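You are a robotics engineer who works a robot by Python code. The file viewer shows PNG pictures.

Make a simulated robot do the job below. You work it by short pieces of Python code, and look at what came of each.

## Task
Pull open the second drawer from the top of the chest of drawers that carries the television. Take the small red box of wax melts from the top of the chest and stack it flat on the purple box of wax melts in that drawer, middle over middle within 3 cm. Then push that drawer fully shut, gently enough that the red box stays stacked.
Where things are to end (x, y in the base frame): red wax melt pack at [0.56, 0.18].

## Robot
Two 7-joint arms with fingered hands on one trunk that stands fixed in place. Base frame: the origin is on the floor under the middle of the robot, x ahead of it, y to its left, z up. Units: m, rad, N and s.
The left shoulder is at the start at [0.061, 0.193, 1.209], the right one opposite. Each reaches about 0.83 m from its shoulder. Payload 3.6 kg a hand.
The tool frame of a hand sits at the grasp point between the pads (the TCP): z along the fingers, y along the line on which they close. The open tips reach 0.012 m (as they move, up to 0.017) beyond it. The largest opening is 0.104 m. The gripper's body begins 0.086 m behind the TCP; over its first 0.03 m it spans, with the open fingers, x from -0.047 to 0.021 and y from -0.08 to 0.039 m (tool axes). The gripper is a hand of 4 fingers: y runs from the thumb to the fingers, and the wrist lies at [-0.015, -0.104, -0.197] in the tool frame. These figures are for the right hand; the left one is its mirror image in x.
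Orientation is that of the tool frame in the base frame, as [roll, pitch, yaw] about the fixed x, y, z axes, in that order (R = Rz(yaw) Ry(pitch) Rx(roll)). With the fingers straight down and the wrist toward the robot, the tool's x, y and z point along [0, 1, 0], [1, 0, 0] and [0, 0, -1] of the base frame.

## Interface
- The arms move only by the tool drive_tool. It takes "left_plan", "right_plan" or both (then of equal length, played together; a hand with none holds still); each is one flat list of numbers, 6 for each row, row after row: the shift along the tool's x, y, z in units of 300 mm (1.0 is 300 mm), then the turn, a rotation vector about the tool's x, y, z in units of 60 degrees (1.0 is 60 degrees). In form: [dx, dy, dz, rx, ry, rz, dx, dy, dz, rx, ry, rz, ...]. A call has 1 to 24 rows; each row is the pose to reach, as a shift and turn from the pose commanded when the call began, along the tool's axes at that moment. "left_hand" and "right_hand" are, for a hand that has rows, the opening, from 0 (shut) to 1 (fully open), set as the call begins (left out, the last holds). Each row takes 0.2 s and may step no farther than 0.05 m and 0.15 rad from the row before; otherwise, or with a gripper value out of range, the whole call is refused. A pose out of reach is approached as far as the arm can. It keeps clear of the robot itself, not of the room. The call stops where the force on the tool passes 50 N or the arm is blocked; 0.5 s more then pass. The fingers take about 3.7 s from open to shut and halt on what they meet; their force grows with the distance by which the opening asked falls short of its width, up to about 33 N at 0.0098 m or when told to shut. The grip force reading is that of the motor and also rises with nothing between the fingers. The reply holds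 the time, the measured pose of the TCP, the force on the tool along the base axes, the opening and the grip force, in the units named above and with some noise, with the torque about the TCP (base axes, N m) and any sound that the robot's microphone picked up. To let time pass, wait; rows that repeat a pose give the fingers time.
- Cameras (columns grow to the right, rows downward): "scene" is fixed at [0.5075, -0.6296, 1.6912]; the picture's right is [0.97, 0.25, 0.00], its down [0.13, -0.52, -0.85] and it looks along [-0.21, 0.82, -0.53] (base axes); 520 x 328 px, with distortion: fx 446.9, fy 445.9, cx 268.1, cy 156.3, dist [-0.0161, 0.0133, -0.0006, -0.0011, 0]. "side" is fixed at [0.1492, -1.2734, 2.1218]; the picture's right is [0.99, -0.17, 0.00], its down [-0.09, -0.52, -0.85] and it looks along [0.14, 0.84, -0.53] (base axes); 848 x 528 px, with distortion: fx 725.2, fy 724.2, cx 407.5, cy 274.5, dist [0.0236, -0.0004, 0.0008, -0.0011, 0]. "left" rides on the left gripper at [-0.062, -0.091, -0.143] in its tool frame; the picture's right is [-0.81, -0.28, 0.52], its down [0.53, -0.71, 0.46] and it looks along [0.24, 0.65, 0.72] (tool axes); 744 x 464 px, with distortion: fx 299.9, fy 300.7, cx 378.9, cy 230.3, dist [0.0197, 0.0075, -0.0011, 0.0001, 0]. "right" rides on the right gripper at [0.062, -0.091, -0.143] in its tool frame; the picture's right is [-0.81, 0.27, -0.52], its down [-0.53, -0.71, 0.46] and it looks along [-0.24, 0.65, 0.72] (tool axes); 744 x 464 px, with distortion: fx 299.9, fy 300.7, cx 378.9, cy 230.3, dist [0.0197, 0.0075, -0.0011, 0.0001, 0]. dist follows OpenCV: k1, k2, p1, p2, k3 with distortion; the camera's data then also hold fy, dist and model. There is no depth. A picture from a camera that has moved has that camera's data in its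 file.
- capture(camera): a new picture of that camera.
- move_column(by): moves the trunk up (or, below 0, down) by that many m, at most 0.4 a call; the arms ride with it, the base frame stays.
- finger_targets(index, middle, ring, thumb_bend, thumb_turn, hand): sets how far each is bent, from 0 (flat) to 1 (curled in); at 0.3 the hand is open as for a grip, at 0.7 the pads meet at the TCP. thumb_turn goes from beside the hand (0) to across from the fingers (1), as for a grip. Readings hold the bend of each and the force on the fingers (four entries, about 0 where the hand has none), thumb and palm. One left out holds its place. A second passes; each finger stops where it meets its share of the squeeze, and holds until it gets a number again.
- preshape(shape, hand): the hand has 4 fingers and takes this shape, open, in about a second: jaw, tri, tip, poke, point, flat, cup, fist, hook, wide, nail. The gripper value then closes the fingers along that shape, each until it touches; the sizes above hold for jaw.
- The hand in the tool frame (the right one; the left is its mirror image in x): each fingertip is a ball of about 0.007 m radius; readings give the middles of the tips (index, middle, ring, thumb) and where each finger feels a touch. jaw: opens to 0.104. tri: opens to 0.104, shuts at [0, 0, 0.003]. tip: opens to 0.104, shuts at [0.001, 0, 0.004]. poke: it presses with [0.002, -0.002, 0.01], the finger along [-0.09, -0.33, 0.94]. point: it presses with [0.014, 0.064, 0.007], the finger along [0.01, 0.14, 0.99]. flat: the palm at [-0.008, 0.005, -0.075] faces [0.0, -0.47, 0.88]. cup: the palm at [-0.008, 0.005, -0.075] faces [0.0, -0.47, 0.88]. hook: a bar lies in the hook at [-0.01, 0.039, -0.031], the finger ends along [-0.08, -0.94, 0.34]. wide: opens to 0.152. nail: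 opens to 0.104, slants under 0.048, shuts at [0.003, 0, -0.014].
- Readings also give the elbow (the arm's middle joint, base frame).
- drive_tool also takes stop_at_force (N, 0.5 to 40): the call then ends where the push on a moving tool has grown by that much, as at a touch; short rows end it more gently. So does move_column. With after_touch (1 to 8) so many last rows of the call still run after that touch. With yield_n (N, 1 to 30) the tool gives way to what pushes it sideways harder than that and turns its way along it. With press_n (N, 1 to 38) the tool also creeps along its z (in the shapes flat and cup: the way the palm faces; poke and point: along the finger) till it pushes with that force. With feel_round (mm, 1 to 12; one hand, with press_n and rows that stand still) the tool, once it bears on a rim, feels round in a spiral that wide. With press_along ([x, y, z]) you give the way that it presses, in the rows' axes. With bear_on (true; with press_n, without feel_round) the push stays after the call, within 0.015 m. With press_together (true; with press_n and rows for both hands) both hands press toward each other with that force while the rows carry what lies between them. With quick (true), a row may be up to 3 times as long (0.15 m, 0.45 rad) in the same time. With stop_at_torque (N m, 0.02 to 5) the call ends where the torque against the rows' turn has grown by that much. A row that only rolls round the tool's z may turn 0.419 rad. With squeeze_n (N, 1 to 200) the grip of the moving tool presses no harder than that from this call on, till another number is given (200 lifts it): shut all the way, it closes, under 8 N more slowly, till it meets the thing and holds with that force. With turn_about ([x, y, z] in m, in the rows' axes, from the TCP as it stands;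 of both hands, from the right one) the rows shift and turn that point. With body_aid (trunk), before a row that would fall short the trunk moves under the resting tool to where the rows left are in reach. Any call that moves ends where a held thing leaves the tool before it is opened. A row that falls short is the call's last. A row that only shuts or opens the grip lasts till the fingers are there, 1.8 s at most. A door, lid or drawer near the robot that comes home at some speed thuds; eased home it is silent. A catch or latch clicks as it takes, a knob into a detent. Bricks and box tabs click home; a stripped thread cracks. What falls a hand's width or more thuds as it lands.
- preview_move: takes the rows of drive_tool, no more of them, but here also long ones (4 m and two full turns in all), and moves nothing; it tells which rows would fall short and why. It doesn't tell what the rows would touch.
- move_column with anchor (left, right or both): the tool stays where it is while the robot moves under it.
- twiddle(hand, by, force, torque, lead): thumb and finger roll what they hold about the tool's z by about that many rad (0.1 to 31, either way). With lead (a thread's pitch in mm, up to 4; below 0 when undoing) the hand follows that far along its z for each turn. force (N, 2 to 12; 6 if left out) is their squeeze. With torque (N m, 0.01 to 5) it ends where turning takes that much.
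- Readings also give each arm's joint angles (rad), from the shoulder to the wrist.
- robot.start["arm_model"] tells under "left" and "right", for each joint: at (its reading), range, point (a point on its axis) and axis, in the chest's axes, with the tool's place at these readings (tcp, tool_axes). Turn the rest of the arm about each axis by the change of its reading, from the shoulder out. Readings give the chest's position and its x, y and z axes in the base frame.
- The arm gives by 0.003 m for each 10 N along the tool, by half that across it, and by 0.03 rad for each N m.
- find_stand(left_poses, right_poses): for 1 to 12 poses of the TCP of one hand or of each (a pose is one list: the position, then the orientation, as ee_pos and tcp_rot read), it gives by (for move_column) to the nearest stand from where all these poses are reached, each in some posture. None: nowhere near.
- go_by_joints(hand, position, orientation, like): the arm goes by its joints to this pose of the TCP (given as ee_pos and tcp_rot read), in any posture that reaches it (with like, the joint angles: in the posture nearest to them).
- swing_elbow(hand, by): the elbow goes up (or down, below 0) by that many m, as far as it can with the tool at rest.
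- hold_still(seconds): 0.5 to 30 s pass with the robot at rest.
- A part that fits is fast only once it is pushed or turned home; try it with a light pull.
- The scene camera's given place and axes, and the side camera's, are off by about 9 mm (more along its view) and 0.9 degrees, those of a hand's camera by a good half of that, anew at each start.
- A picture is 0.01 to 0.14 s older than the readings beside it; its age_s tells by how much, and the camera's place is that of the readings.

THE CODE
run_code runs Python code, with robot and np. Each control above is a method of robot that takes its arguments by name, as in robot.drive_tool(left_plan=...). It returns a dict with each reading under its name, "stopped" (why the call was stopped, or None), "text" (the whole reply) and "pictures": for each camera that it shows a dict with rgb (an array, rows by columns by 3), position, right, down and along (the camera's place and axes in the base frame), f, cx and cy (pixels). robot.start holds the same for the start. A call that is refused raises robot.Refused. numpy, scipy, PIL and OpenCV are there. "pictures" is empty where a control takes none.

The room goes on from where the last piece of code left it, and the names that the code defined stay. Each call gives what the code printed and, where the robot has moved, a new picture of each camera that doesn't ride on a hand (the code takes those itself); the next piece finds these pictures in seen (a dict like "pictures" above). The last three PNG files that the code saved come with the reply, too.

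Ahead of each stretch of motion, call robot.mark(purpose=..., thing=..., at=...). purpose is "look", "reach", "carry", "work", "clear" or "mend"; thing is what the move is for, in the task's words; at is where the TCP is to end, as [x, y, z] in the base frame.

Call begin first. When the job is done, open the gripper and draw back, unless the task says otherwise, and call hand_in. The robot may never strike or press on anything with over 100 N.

Request:
begin()

```text
The code runs in /workdir/runs/start0.
t: 0.0
left_ee_pos: [0.2672, 0.3256, 1.4711]
left_tcp_rot: [3.142, 0.0, 1.572]
left_contact_force: [0.4, 0.9, -0.4]
left_wrist_torque: [-0.01, -0.01, 0.01]
left_finger_gap: 0.1035
left_grasp_force: 0.0
left_shape: jaw
left_bend: [0.3, 0.3, 0.3, 0.3, 0.97]
left_finger forces: [0.0, 0.0, 0.0, 0.1, 0.0, 0.0]
left_fingertips: [[-0.0063, 0.0577, 0.0034], [0.0109, 0.0588, 0.0038], [0.0278, 0.0605, 0.0001], [-0.0002, -0.0593, 0.0017]]
left_joint angles: [0.749, 2.321, 0.677, 1.424, 2.262, -1.854, 0.337]
left_elbow: [0.0111, 0.4073, 1.4312]
right_ee_pos: [0.4202, 0.027, 1.387]
right_tcp_rot: [3.141, 0.002, 1.57]
right_contact_force: [-0.2, -0.2, -0.6]
right_wrist_torque: [-0.03, -0.01, 0.01]
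right_finger_gap: 0.1037
right_grasp_force: 0.1
right_shape: jaw
right_bend: [0.3, 0.3, 0.3, 0.3, 0.97]
right_finger forces: [0.0, 0.0, 0.0, 0.1, 0.0, 0.1]
right_fingertips: [[0.0065, 0.0582, 0.0035], [-0.0109, 0.0594, 0.0043], [-0.028, 0.0593, -0.0001], [-0.0007, -0.0595, 0.002]]
right_joint angles: [2.71, 0.195, -1.178, 1.4, -1.574, 1.981, -1.925]
right_elbow: [0.2887, -0.2285, 1.4207]
trunk travel left (down, up): [-0.44, 0.096]
chest position: [0.0416, -0.0003, 1.2159]
chest axes: [[0.9104, 0.0, -0.4138], [0.0, 1.0, 0.0], [0.4138, 0.0, 0.9104]]
at 0 s; pictures: scene, side
```

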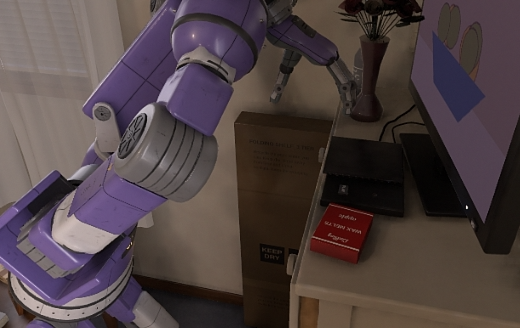

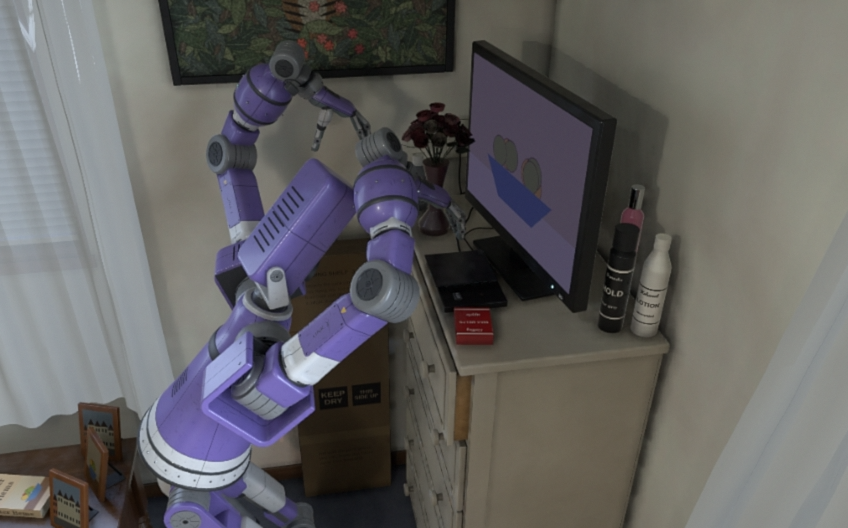

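```python
from PIL import Image
import cv2
print(robot.start.keys())
print(robot.start['arm_model'])
P={}
for c in ['scene','side','left','right']:
    r=robot.capture(camera=c)
    p=r['pictures'][c]; P[c]=p
    print(c,{k:v for k,v in p.items() if k!='rgb'})
Image.fromarray(P['left']['rgb']).resize((1488,928),Image.LANCZOS).save('l.png')
Image.fromarray(P['right']['rgb']).resize((1488,928),Image.LANCZOS).save('r.png')
Image.fromarray(P['side']['rgb']).crop((360,220,700,528)).resize((1360,1232),Image.LANCZOS).save('s.png')
```

```text
dict_keys(['stopped', 'text', 't', 'left_ee_pos', 'left_tcp_rot', 'left_contact_force', 'left_wrist_torque', 'left_finger_gap', 'left_grasp_force', 'left_shape', 'left_bend', 'left_finger forces', 'left_fingertips', 'left_joint angles', 'left_elbow', 'right_ee_pos', 'right_tcp_rot', 'right_contact_force', 'right_wrist_torque', 'right_finger_gap', 'right_grasp_force', 'right_shape', 'right_bend', 'right_finger forces', 'right_fingertips', 'right_joint angles', 'right_elbow', 'trunk travel left (down, up)', 'chest position', 'chest axes', 'pictures', 'arm_model'])
{'left': {'at': [0.74927, 2.32094, 0.67754, 1.42454, 2.26212, -1.85354, 0.33702], 'range': [[-1.15192, 2.96706], [-0.40143, 2.56563], [-2.56563, 2.56563], [0.03491, 2.51327], [-2.86234, 2.86234], [-2.00713, 2.00713], [-3.00197, 3.00197]], 'point': [[0.02, 0.1246, 0.0], [0.02, 0.1926, 0.0], [-0.0235, 0.2611, 0.0467], [-0.1174, 0.4084, 0.181], [-0.1146, 0.4022, 0.2774], [-0.0778, 0.3402, 0.4596], [-0.0295, 0.3402, 0.4333]], 'axis': [[0.0, -1.0, 0.0], [0.7322, 0.0, 0.6811], [0.4643, -0.7315, -0.4992], [0.8472, 0.5312, 0.0096], [-0.1878, 0.3163, -0.9299], [-0.1572, -0.9442, -0.2894], [-0.8787, -0.0001, 0.4774]], 'slides': [False, False, False, False, False, False, False], 'tcp': [0.099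, 0.3252, 0.3233], 'tool_axes': [[-0.0007, 1.0, -0.0012], [0.9101, 0.0011, 0.4144], [0.4144, -0.0008, -0.9101]]}, 'right': {'at': [2.71032, 0.19495, -1.17775, 1.39923, -1.57411, 1.98165, -1.92475], 'range': [[-1.15192, 2.96706], [-0.40143, 2.56563], [-2.56563, 2.56563], [0.03491, 2.51327], [-2.86234, 2.86234], [-2.00713, 2.00713], [-3.00197, 3.00197]], 'point': [[0.02, -0.1246, 0.0], [0.02, -0.1926, 0.0], [0.0584, -0.2107, 0.0834], [0.14, -0.2266, 0.2875], [0.1348, -0.1575, 0.3548], [0.0958, 0.0109, 0.4469], [0.1441, 0.0109, 0.4206]], 'axis': [[0.0, -1.0, 0.0], [0.9085, 0.0, -0.418], [0.41, -0.1938, 0.8912], [-0.8702, -0.3757, 0.3187], [-0.199, 0.8598, 0.4702], [-0.4477, 0.347, -0.8241], [0.8787, 0.0, -0.4774]], 'slides': [False, False, False, False, False, False, False], 'tcp': [0.2726, 0.0259, 0.3107], 'tool_axes': [[0.0002, 1.0, 0.0004], [0.9101, -0.0003, 0.4144], [0.4144, 0.0003, -0.9101]]}}
scene {'position': array([ 0.5075, -0.6296,  1.6912]), 'right': array([0.9686, 0.2485, 0.    ]), 'down': array([ 0.1325, -0.5164, -0.8461]), 'along': array([-0.2102,  0.8195, -0.5331]), 'f': 446.9, 'cx': 268.1, 'cy': 156.3, 'fy': 445.9, 'dist': array([-0.0161,  0.0133, -0.0006, -0.0011,  0.    ]), 'model': 'radial', 'age_s': 0.046}
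side {'position': array([ 0.1492, -1.2734,  2.1218]), 'right': array([ 0.986 , -0.1667,  0.    ]), 'down': array([-0.0881, -0.5215, -0.8487]), 'along': array([ 0.1414,  0.8368, -0.5289]), 'f': 725.2, 'cx': 407.5, 'cy': 274.5, 'fy': 724.2, 'dist': array([ 0.0236, -0.0004,  0.0008, -0.0011,  0.    ]), 'model': 'radial', 'age_s': 0.045}
left {'position': array([0.1759, 0.2621, 1.6137]), 'right': array([-0.2736, -0.8111, -0.517 ]), 'down': array([-0.7145,  0.5312, -0.4555]), 'along': array([ 0.6441,  0.2447, -0.7248]), 'f': 299.9, 'cx': 378.9, 'cy': 230.3, 'fy': 300.7, 'dist': array([ 0.0197,  0.0075, -0.0011,  0.0001,  0.    ]), 'model': 'radial', 'age_s': 0.03}
right {'position': array([0.3278, 0.0882, 1.5316]), 'right': array([ 0.2744, -0.8102,  0.5181]), 'down': array([-0.7121, -0.5331, -0.4567]), 'along': array([ 0.6463, -0.2436, -0.7232]), 'f': 299.9, 'cx': 378.9, 'cy': 230.3, 'fy': 300.7, 'dist': array([ 0.0197,  0.0075, -0.0011,  0.0001,  0.    ]), 'model': 'radial', 'age_s': 0.021}
at 0 s; pictures: l.png, r.png, s.png
```

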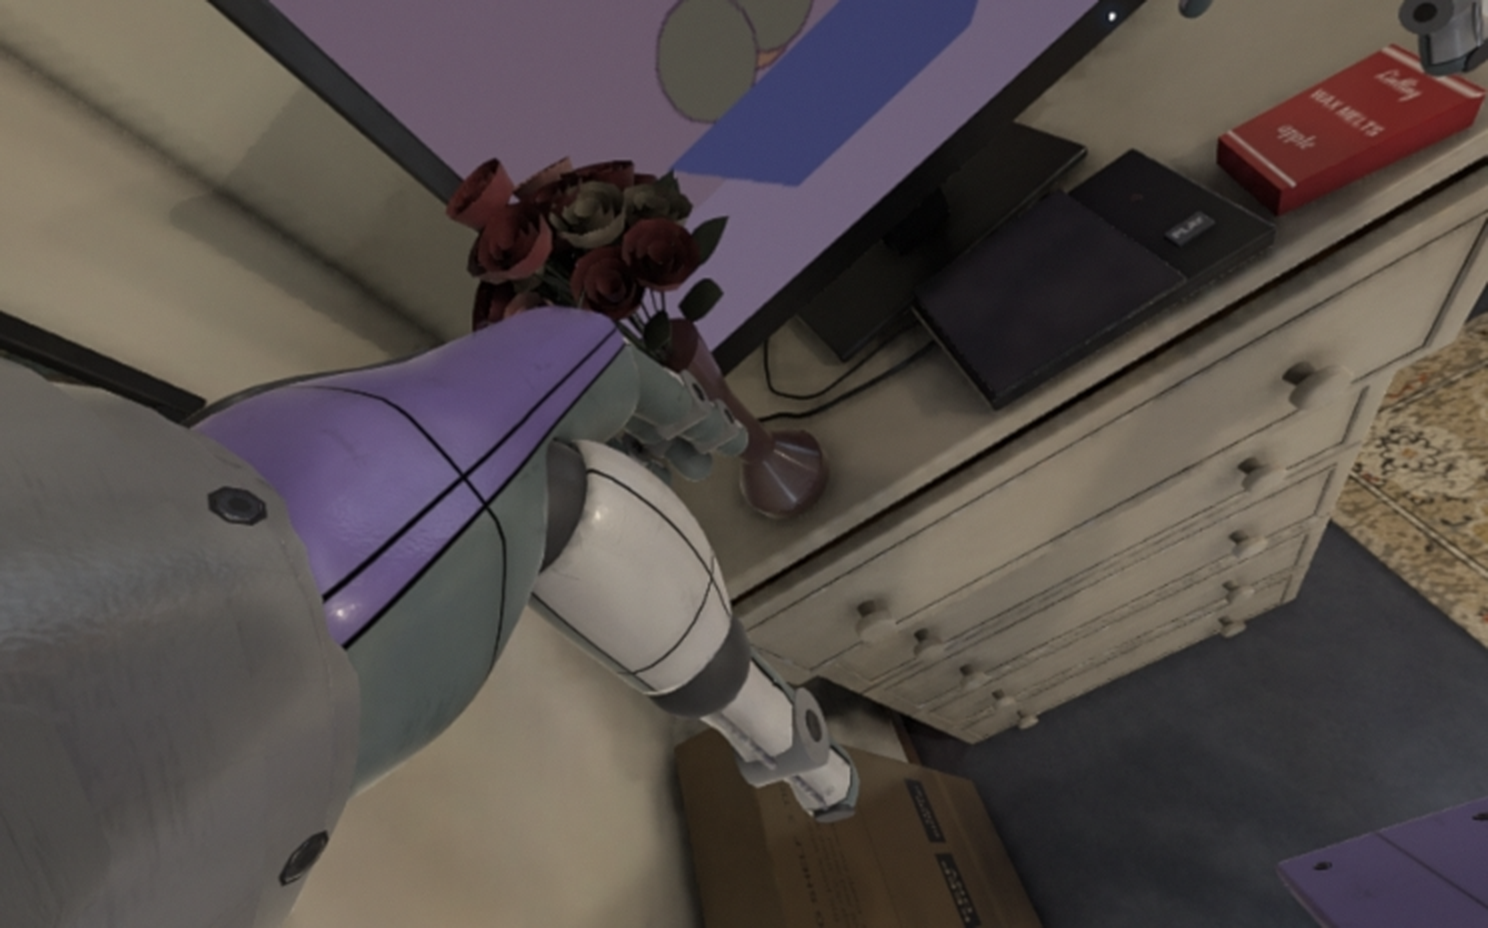

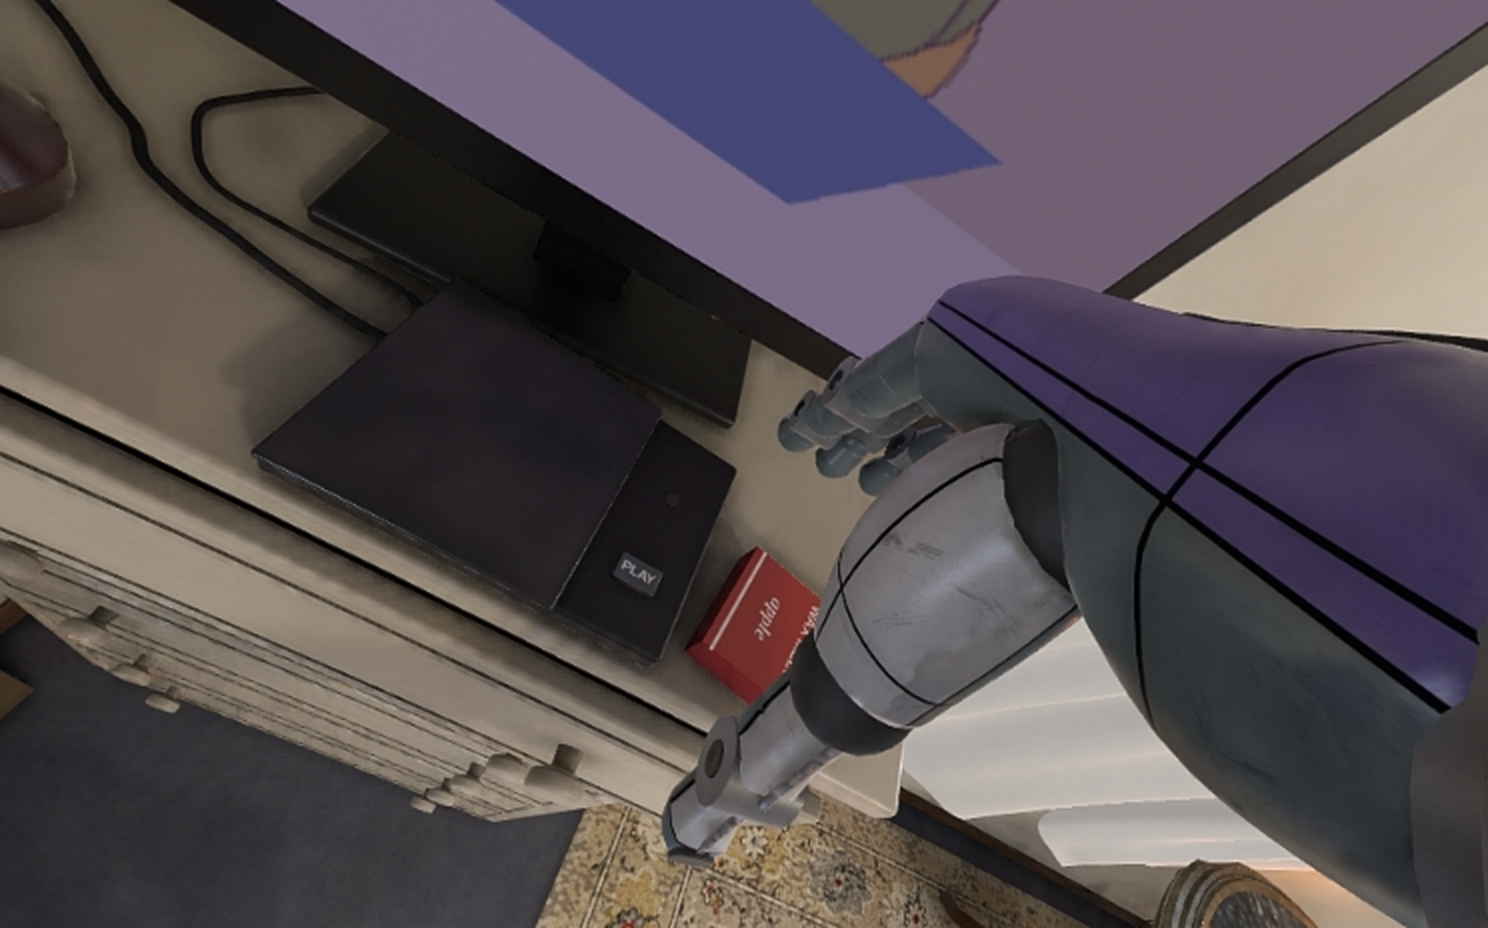

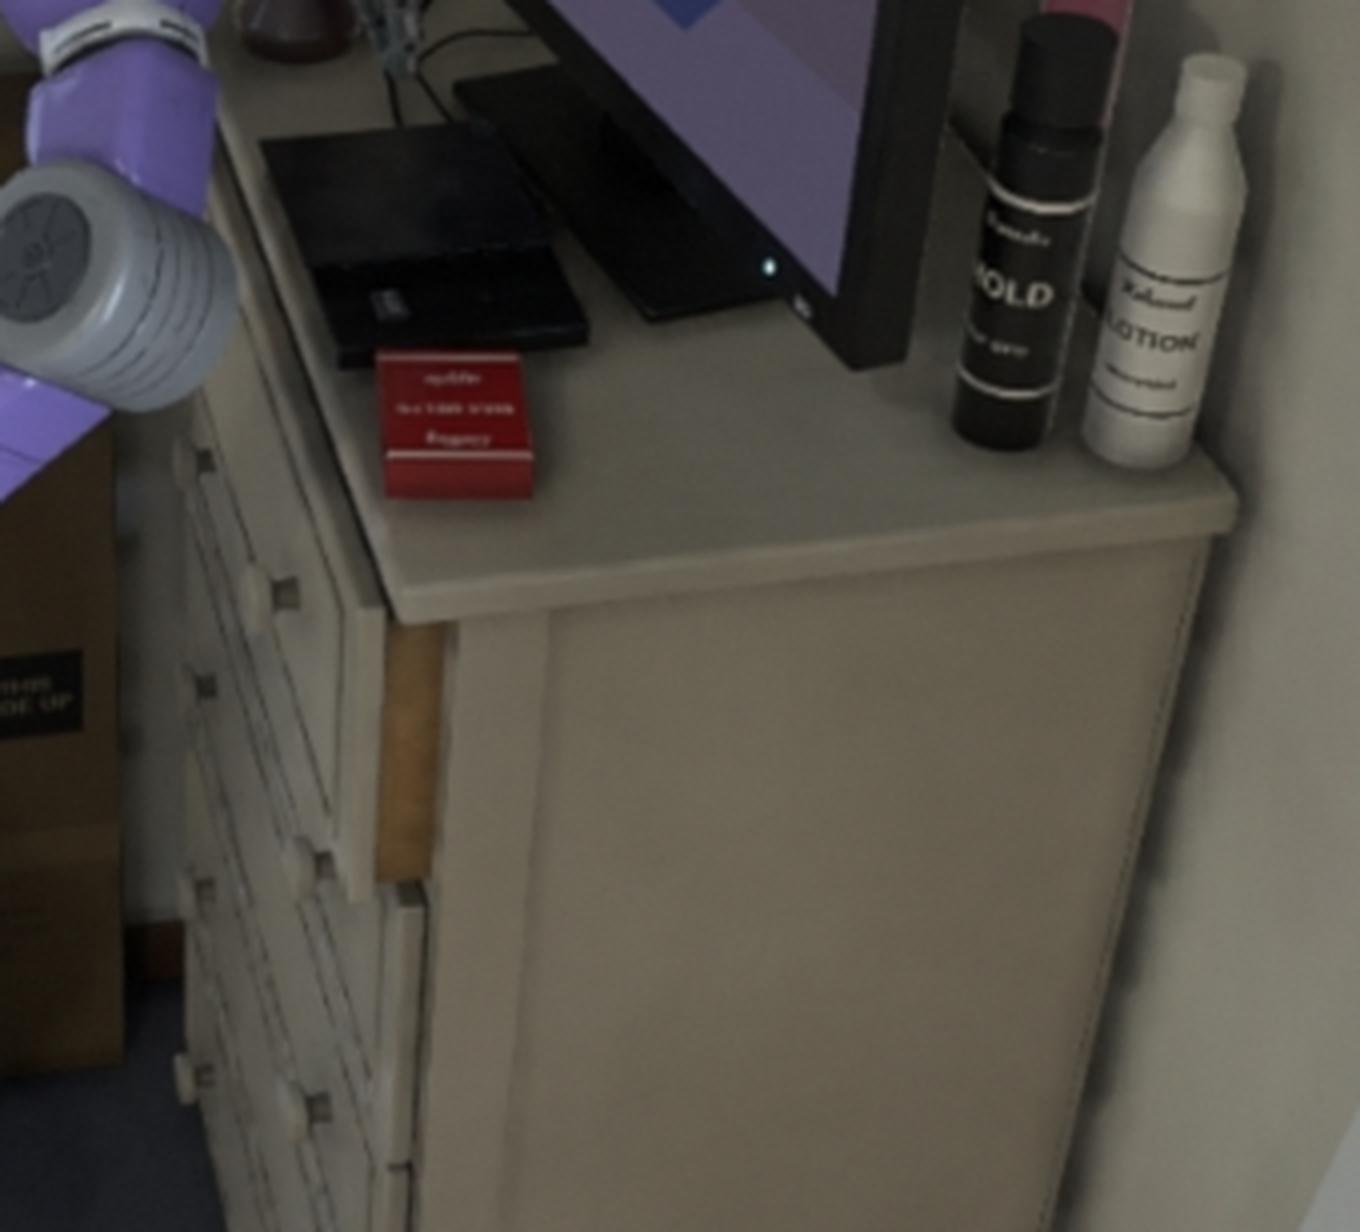

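```python
from scipy.spatial.transform import Rotation as Rot
from scipy.optimize import least_squares
from PIL import ImageDraw
def Kof(p): return np.array([[p['f'],0,p['cx']],[0,p['fy'],p['cy']],[0,0,1]])
def Rof(p):
    R=np.array([p['right'],p['down'],p['along']]); u,s,vt=np.linalg.svd(R); return u@vt
def ray(p,uv):
    n=cv2.undistortPoints(np.array([[uv]],float),Kof(p),np.array(p['dist']))[0,0]
    d=Rof(p).T@np.array([n[0],n[1],1]); return np.array(p['position']),d/np.linalg.norm(d)
def proj(p,X):
    X=np.atleast_2d(np.array(X,float)); Xc=(X-p['position'])@Rof(p).T
    return cv2.projectPoints(Xc,np.zeros(3),np.zeros(3),Kof(p),np.array(p['dist']))[0][:,0]
def tri(obs):
    A=np.zeros((3,3));b=np.zeros(3);rs=[]
    for p,uv in obs:
        o,d=ray(p,uv);M=np.eye(3)-np.outer(d,d);A+=M;b+=M@o;rs.append((o,M))
    X=np.linalg.solve(A,b)
    return X,[round(float(np.linalg.norm(M@(X-o))),4) for o,M in rs]
def onplane(p,uv,ax,v):
    o,d=ray(p,uv);return o+d*(v-o[ax])/d[ax]
def avgcap(c,n=6):
    ims=[]
    for i in range(n):
        p=robot.capture(camera=c)['pictures'][c]; ims.append(p['rgb'].astype(float))
    p=dict(p);p['rgb']=np.mean(ims,0).astype(np.uint8);return p
def zoom(p,box,s,name,gamma=0.7,pts=None,step=10):
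    x0,y0,x1,y1=box
    a=(255*(p['rgb']/255.)**gamma).astype(np.uint8)
    im=Image.fromarray(a).crop(box).resize(((x1-x0)*s,(y1-y0)*s),Image.BICUBIC)
    d=ImageDraw.Draw(im)
    for x in range((x0//step+1)*step,x1,step):
        X=(x-x0+.5)*s; d.line([X,0,X,8],fill='yellow'); d.text((X-8,10),str(x),fill='yellow')
    for y in range((y0//step+1)*step,y1,step):
        Y=(y-y0+.5)*s; d.line([0,Y,8,Y],fill='yellow'); d.text((10,Y-5),str(y),fill='yellow')
    if pts is not None:
        for u,v in pts:
            X=(u-x0+.5)*s;Y=(v-y0+.5)*s; d.ellipse([X-3,Y-3,X+3,Y+3],outline='cyan')
    im.save(name)
P0={c:avgcap(c) for c in ['scene','side','left','right']}
zoom(P0['left'],(590,10,744,160),8,'a.png')
zoom(P0['left'],(590,160,744,330),8,'b.png')
zoom(P0['left'],(400,270,550,390),8,'c.png')
```

```text
at 0 s; pictures: a.png, b.png, c.png
```

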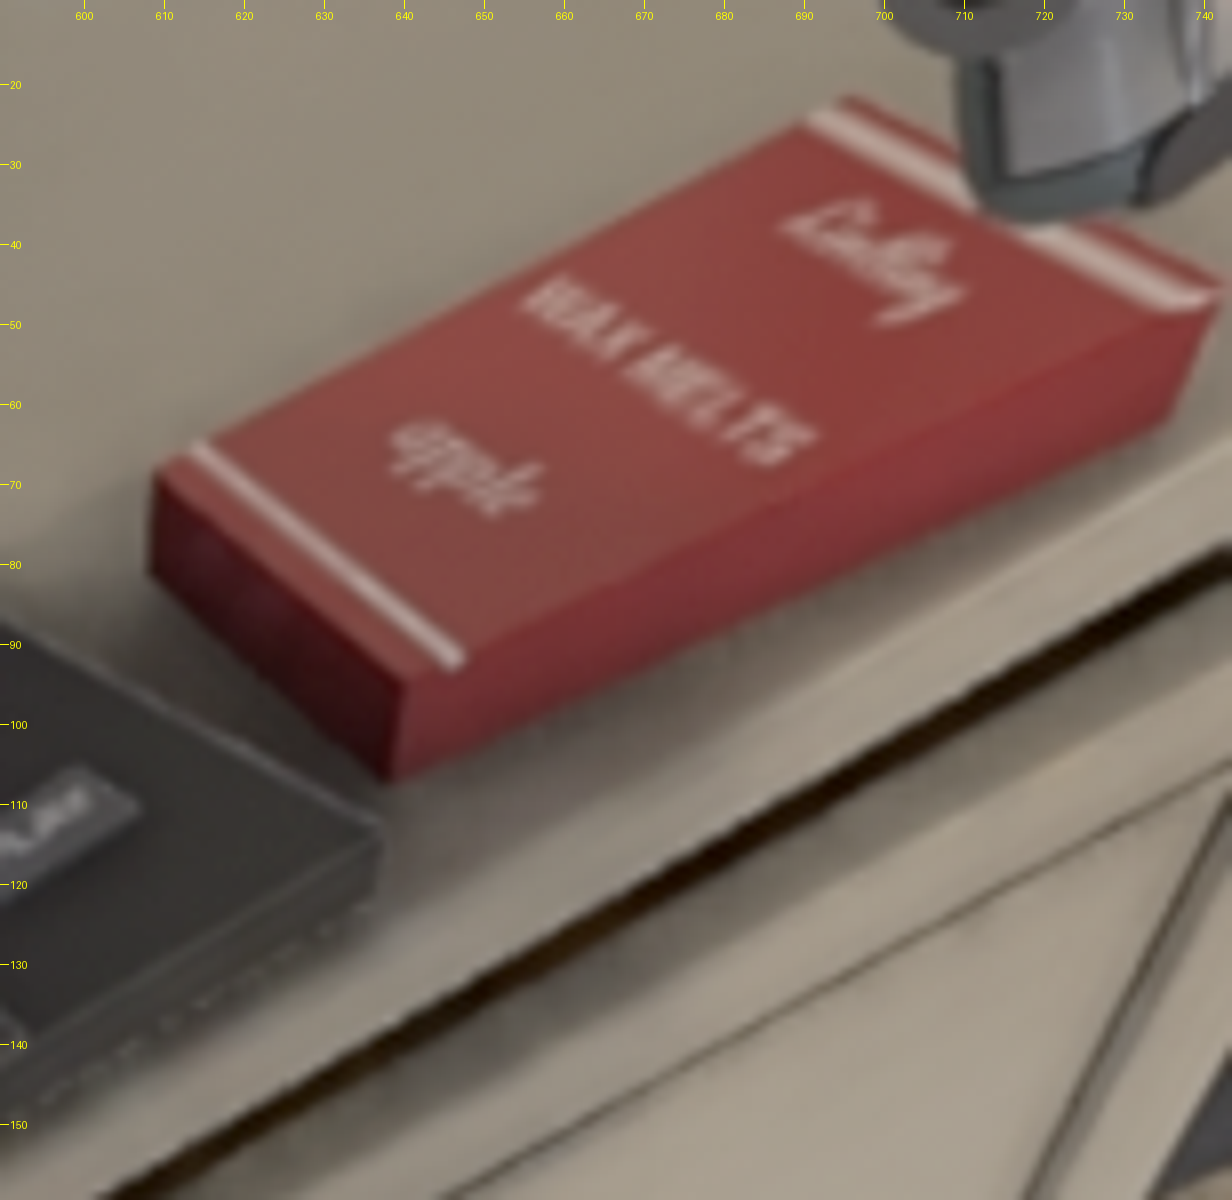

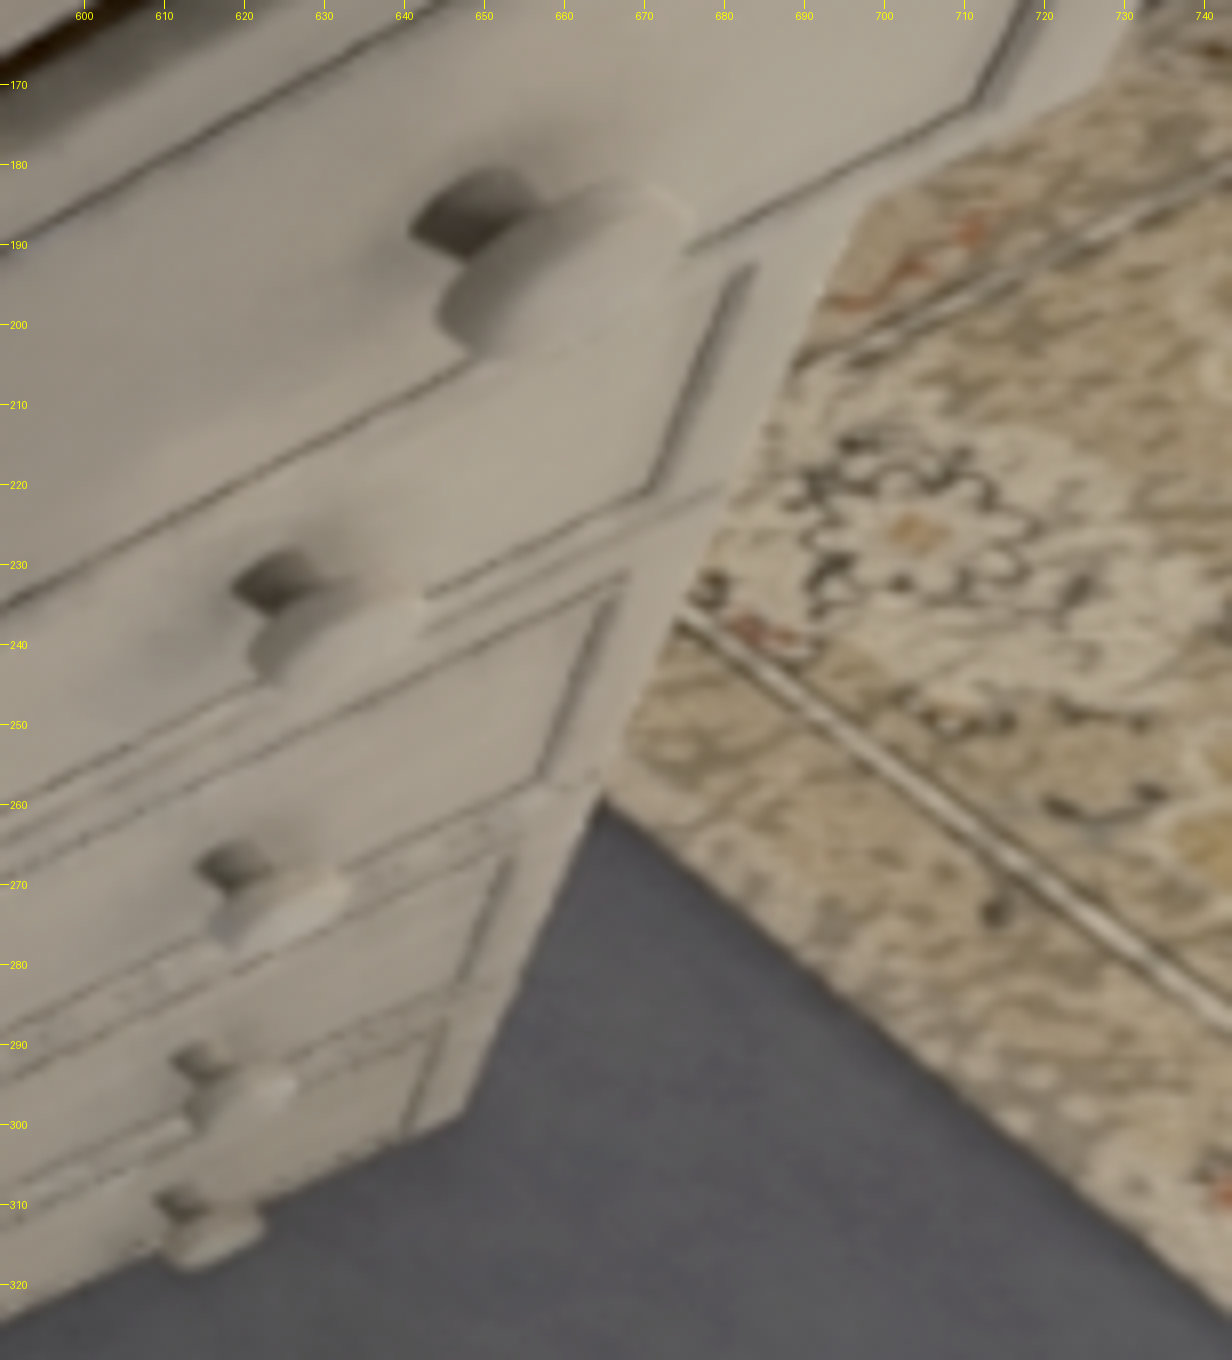

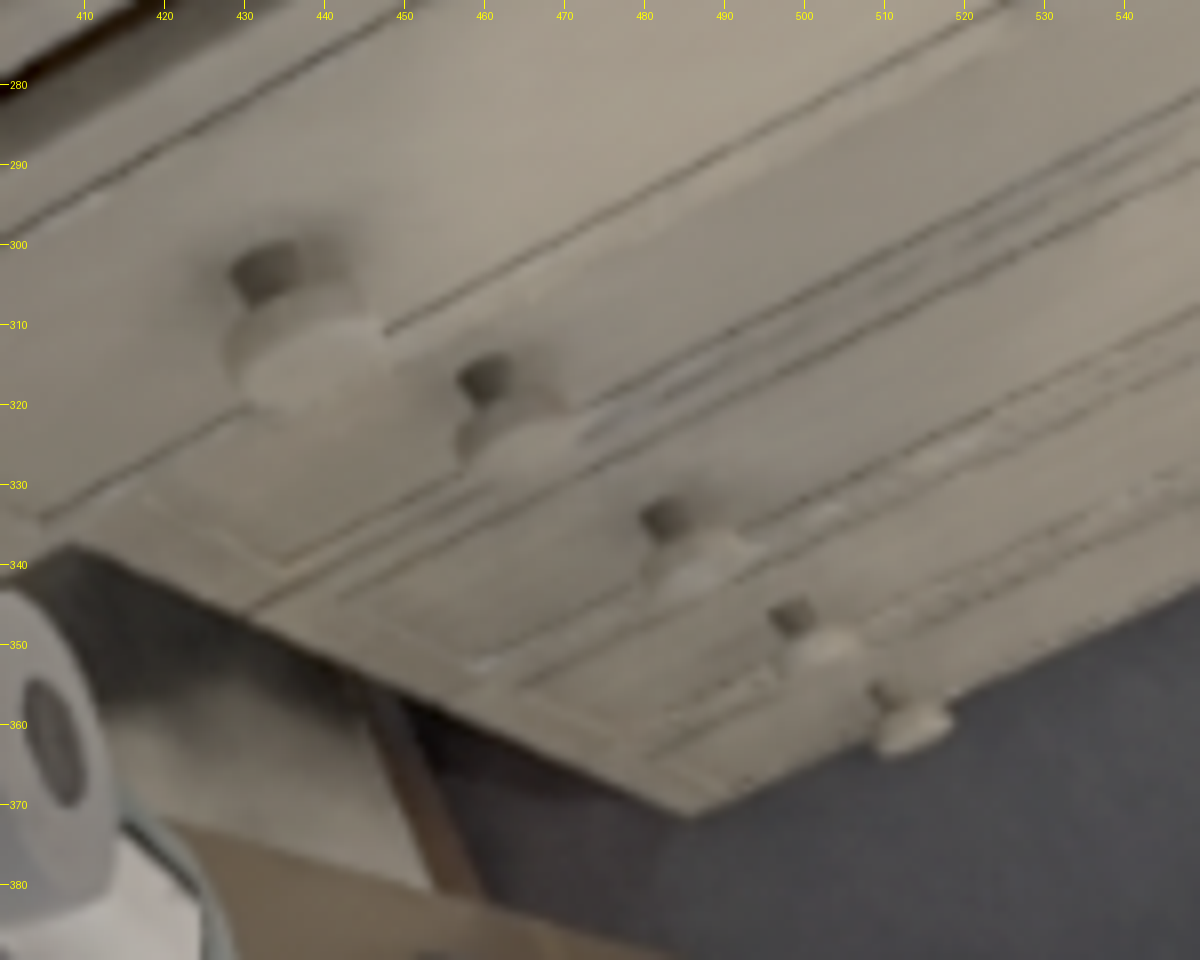

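```python
zoom(P0['scene'],(270,130,440,328),6,'a.png')
zoom(P0['side'],(390,290,520,528),6,'b.png')
zoom(P0['right'],(190,220,460,430),5,'c.png')
```

```text
at 0 s; pictures: a.png, b.png, c.png
```

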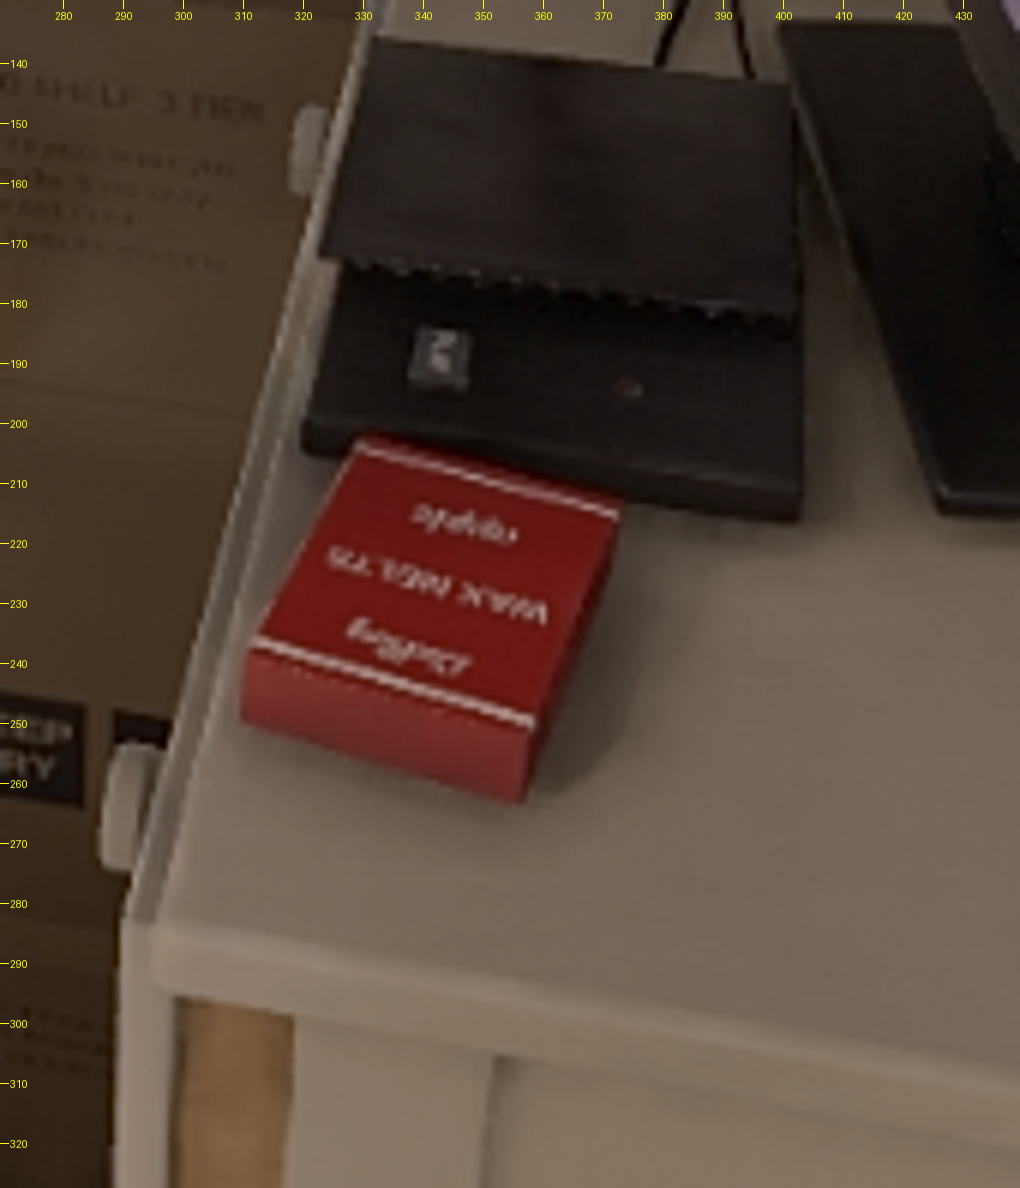

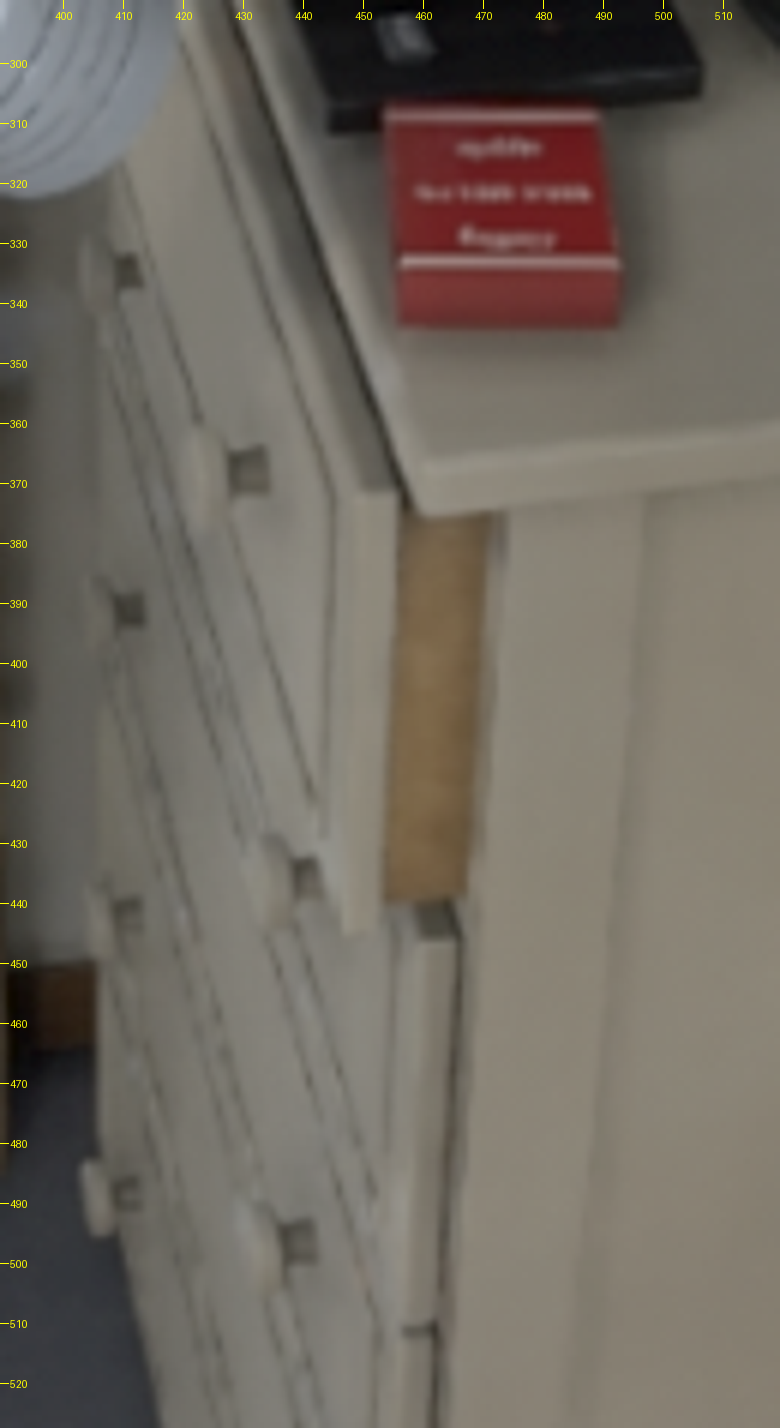

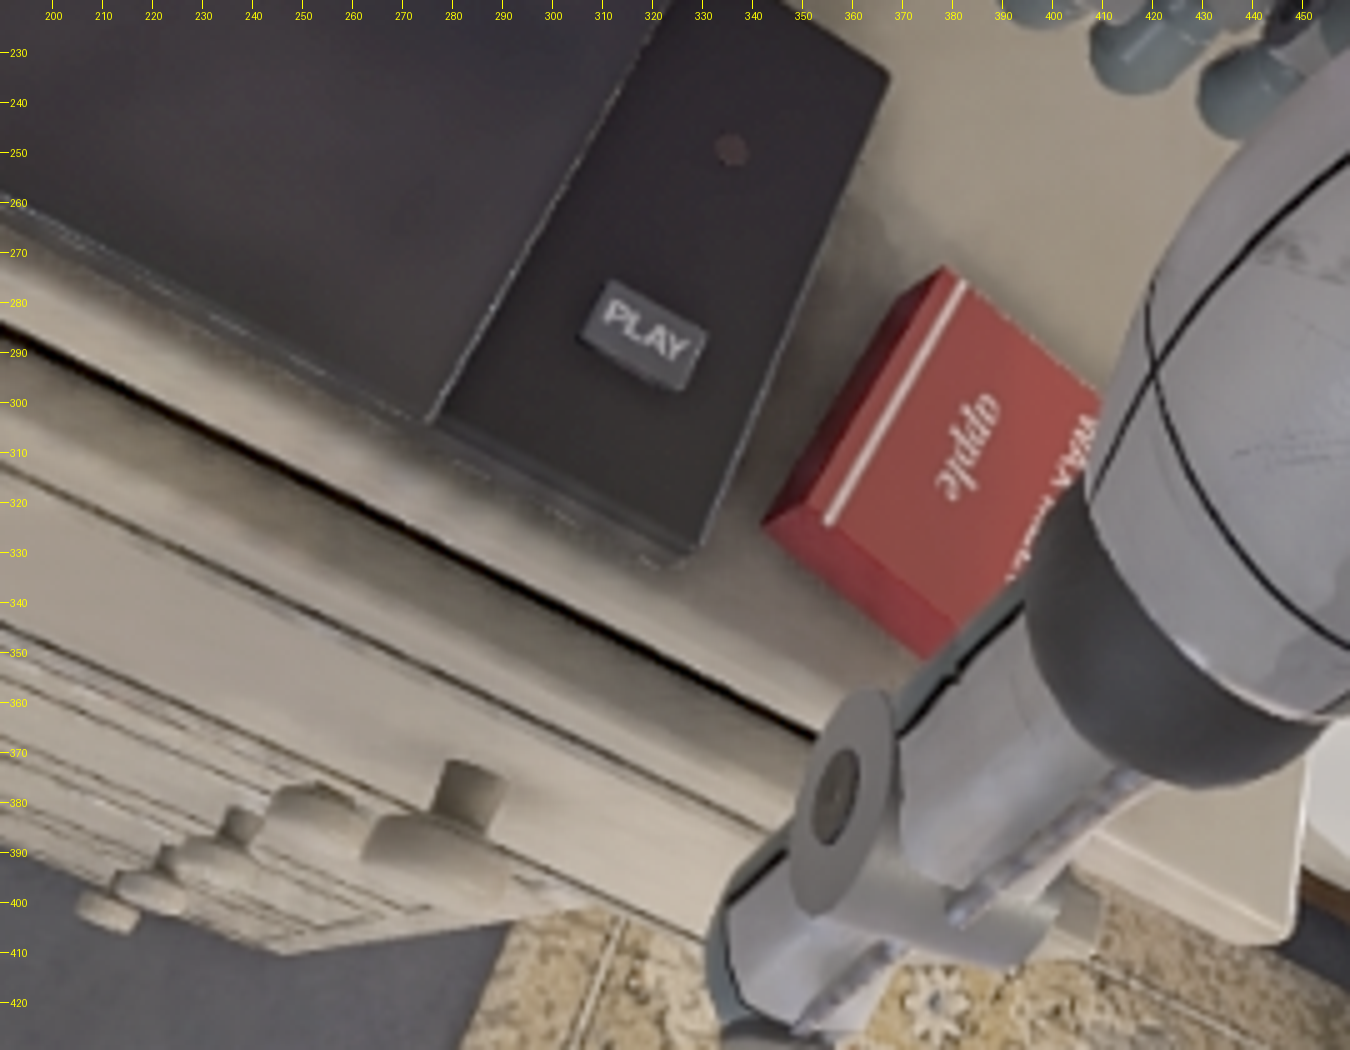

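```python
zoom(P0['right'],(0,210,160,380),7,'c.png')
obs={
'bFL':{'scene':(329.3,201.5),'side':(453.3,306.5),'left':(639.8,94.7),'right':(351.3,321)},   # top, +y end, -x
'bFR':{'scene':(373.5,212.7),'side':(489,306.5),'left':(609,68.2),'right':(378.5,272.5)},
'bNL':{'scene':(310.3,238.5),'side':(455.7,335),'left':(742.5,45)},
'bNR':{'scene':(358.3,252),'side':(493.3,335.3),'left':(695.5,21)},
'bNLb':{'scene':(309.6,249.5),'side':(455.7,344),'left':(735.5,62)},
'bNRb':{'scene':(356.7,263.3),'side':(492.5,344)},
'bFLb':{'left':(638,107.5),'right':(341.5,324.3)},
'play':{'scene':(343,188),'side':(457,295.3),'left':(594.5,113),'right':(318.7,285.7)},
'led':{'scene':(374,193.8),'right':(335.5,249.5),'left':(567.5,98.3)},
'dvdNL':{'scene':(320,198.5),'side':(444,306.8),'left':(637,112.7),'right':(329,329)},
'dvdFL':{'scene':(331.5,135.8),'side':(425,255),'left':(497,199),'right':(126,227)},
'k1R':{'scene':(291.5,264),'side':(424,369),'left':(660,193.5),'right':(276.5,391.5)},
'k2R':{'side':(434.8,436.5),'left':(631.3,238.7),'right':(252,384)},
'k3R':{'side':(433,498),'left':(624.3,272.7),'right':(233,391.5)},
'k1L':{'scene':(321.5,154.5),'left':(438,313)},
'k2L':{'side':(405.5,335.5),'left':(464.3,323.3),'right':(42,315)},
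'k3L':{'side':(405.8,392),'left':(487,339.5)},
'k4L':{'side':(405.8,443),'left':(502,351),'right':(65,337)},
'k5L':{'side':(405.5,489),'left':(513.3,360),'right':(81,351)},
}
np.set_printoptions(precision=4,suppress=True,linewidth=160)
X0={}
for k,o in obs.items():
    X,r=tri([(P0[c],uv) for c,uv in o.items()]);X0[k]=X;print(k,X,r)
cams=['scene','side','left','right']
def adj(p,d):
    q=dict(p);R=Rot.from_rotvec(d[3:]).as_matrix()
    q['position']=p['position']+d[:3]
    for k in['right','down','along']:q[k]=R@p[k]
    return q
keys=list(obs)
def res(x):
    out=[];Q={}
    for i,c in enumerate(cams):
        d=x[6*i:6*i+6];Q[c]=adj(P0[c],d);s=1 if i<2 else .55
        out+=list(d[:3]/(0.006*s))+list(d[3:]/(0.009*s))
    for j,k in enumerate(keys):
        X=x[24+3*j:27+3*j]
        for c,uv in obs[k].items(): out+=list((proj(Q[c],X)[0]-uv)/0.7)
    return np.array(out)
sol=least_squares(res,np.r_[np.zeros(24),np.concatenate([X0[k] for k in keys])],loss='soft_l1')
print(sol.cost);print(sol.x[:24].reshape(4,6))
Q0={c:adj(P0[c],sol.x[6*i:6*i+6]) for i,c in enumerate(cams)}
X1={k:sol.x[24+3*j:27+3*j] for j,k in enumerate(keys)}
for k in keys: print(k,X1[k],[np.round(proj(Q0[c],X1[k])[0]-uv,1) for c,uv in obs[k].items()])
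```

```text
bFL [ 0.4631 -0.0163  1.2274] [0.0089, 0.0066, 0.0079, 0.0055]
bFR [ 0.5372 -0.0293  1.2271] [0.0079, 0.0071, 0.0057, 0.0048]
bNL [ 0.4473 -0.1093  1.2223] [0.0091, 0.0055, 0.0054]
bNR [ 0.5214 -0.1227  1.2226] [0.008, 0.0052, 0.0034]
bNLb [ 0.4476 -0.1099  1.1995] [0.0091, 0.0054, 0.0052]
bNRb [ 0.5147 -0.1534  1.2258] [0.0044, 0.0044]
bFLb [ 0.475  -0.023   1.1886] [0.0044, 0.0044]
play [0.4814 0.0312 1.2243] [0.0083, 0.0057, 0.0052, 0.0036]
led [0.5375 0.0304 1.2174] [0.0065, 0.004, 0.0058]
dvdNL [ 0.4464 -0.0002  1.2184] [0.0095, 0.0059, 0.0074, 0.0042]
dvdFL [0.4388 0.2035 1.2313] [0.0095, 0.0076, 0.0035, 0.0019]
k1R [ 0.4013 -0.0137  1.0606] [0.0087, 0.0062, 0.0072, 0.0029]
k2R [ 0.4308 -0.01    0.8513] [0.0007, 0.0059, 0.0052]
k3R [ 0.4322 -0.011   0.6358] [0.0028, 0.007, 0.0043]
k1L [0.3991 0.3938 1.0587] [0.0066, 0.0066]
k2L [0.4144 0.356  0.8811] [0.008, 0.036, 0.042]
k3L [0.4297 0.3927 0.648 ] [0.0044, 0.0044]
k4L [0.4285 0.395  0.4333] [0.0036, 0.0085, 0.0055]
k5L [0.429  0.3967 0.2188] [0.0046, 0.0092, 0.0049]
89.10604856195175
[[ 0.004   0.0006  0.0016  0.      0.0028 -0.008 ]
 [ 0.001   0.0004 -0.0016 -0.0075 -0.004   0.0016]
 [-0.0051 -0.0027  0.0071  0.0023  0.0041 -0.0012]
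 [ 0.0016  0.0021 -0.0072 -0.0027 -0.0057 -0.002 ]]
bFL [ 0.4663 -0.0192  1.2226] [array([-0. , -0.2]), array([0.5, 0.3]), array([ 1.3, -0.2]), array([-1.2, -0.6])]
bFR [ 0.5406 -0.0327  1.2228] [array([-0.2,  0. ]), array([-0.2,  0.7]), array([-0.5, -1.1]), array([-0.2,  0.1])]
bNL [ 0.4498 -0.1161  1.221 ] [array([ 0. , -0.1]), array([ 0.6, -0.1]), array([0.2, 0.2])]
bNR [ 0.5235 -0.1297  1.2215] [array([-0.1,  0.3]), array([-0.5, -0.1]), array([-0.3, -0.3])]
bNLb [ 0.4498 -0.1164  1.1979] [array([-0.,  0.]), array([ 0.1, -0.1]), array([0. , 0.1])]
bNRb [ 0.5236 -0.1313  1.2003] [array([0. , 0.1]), array([-0.1, -0.1])]
bFLb [ 0.4683 -0.0196  1.1981] [array([0., 0.]), array([-0., -0.])]
play [0.4848 0.0285 1.2199] [array([-0.1,  0. ]), array([ 0.2, -0.3]), array([-0.5,  0.1]), array([0.2, 0.6])]
led [0.5402 0.029  1.2167] [array([ 0.2, -0.1]), array([-0. ,  0.3]), array([-0.1, -0.1])]
dvdNL [ 0.4501 -0.0029  1.2139] [array([ 0.9, -0.2]), array([ 0.8, -0.3]), array([0.4, 0.3]), array([-0.1,  0.2])]
dvdFL [0.4426 0.2024 1.2252] [array([0.1, 0.2]), array([-0.8, -0. ]), array([ 0., -0.]), array([ 0.1, -0.1])]
k1R [ 0.4039 -0.016   1.0548] [array([-0.3, -0. ]), array([-0.2, -0.1]), array([-0.3,  0.2]), array([0.5, 0. ])]
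k2R [ 0.4336 -0.0147  0.8369] [array([-0.6, -0. ]), array([-0.1,  0.3]), array([ 0.5, -0.2])]
k3R [ 0.4358 -0.0155  0.6177] [array([-0. , -0.1]), array([-0.3,  0.2]), array([0.4, 0.3])]
k1L [0.4031 0.3979 1.0545] [array([-0.2,  0.1]), array([-0.1, -0.1])]
k2L [0.4162 0.3308 0.8523] [array([-1.1, 10.5]), array([26.3, -7. ]), array([-0.5, -8.1])]
k3L [0.4333 0.397  0.6208] [array([ 0.3, -0.1]), array([0.2, 0.3])]
k4L [0.4341 0.4017 0.3992] [array([ 0. , -0.2]), array([-0.2,  0.8]), array([0.4, 0.1])]
k5L [0.4356 0.4022 0.1811] [array([ 0.5, -0. ]), array([0. , 0.1]), array([-0.1,  0.2])]
at 0 s; pictures: c.png
```

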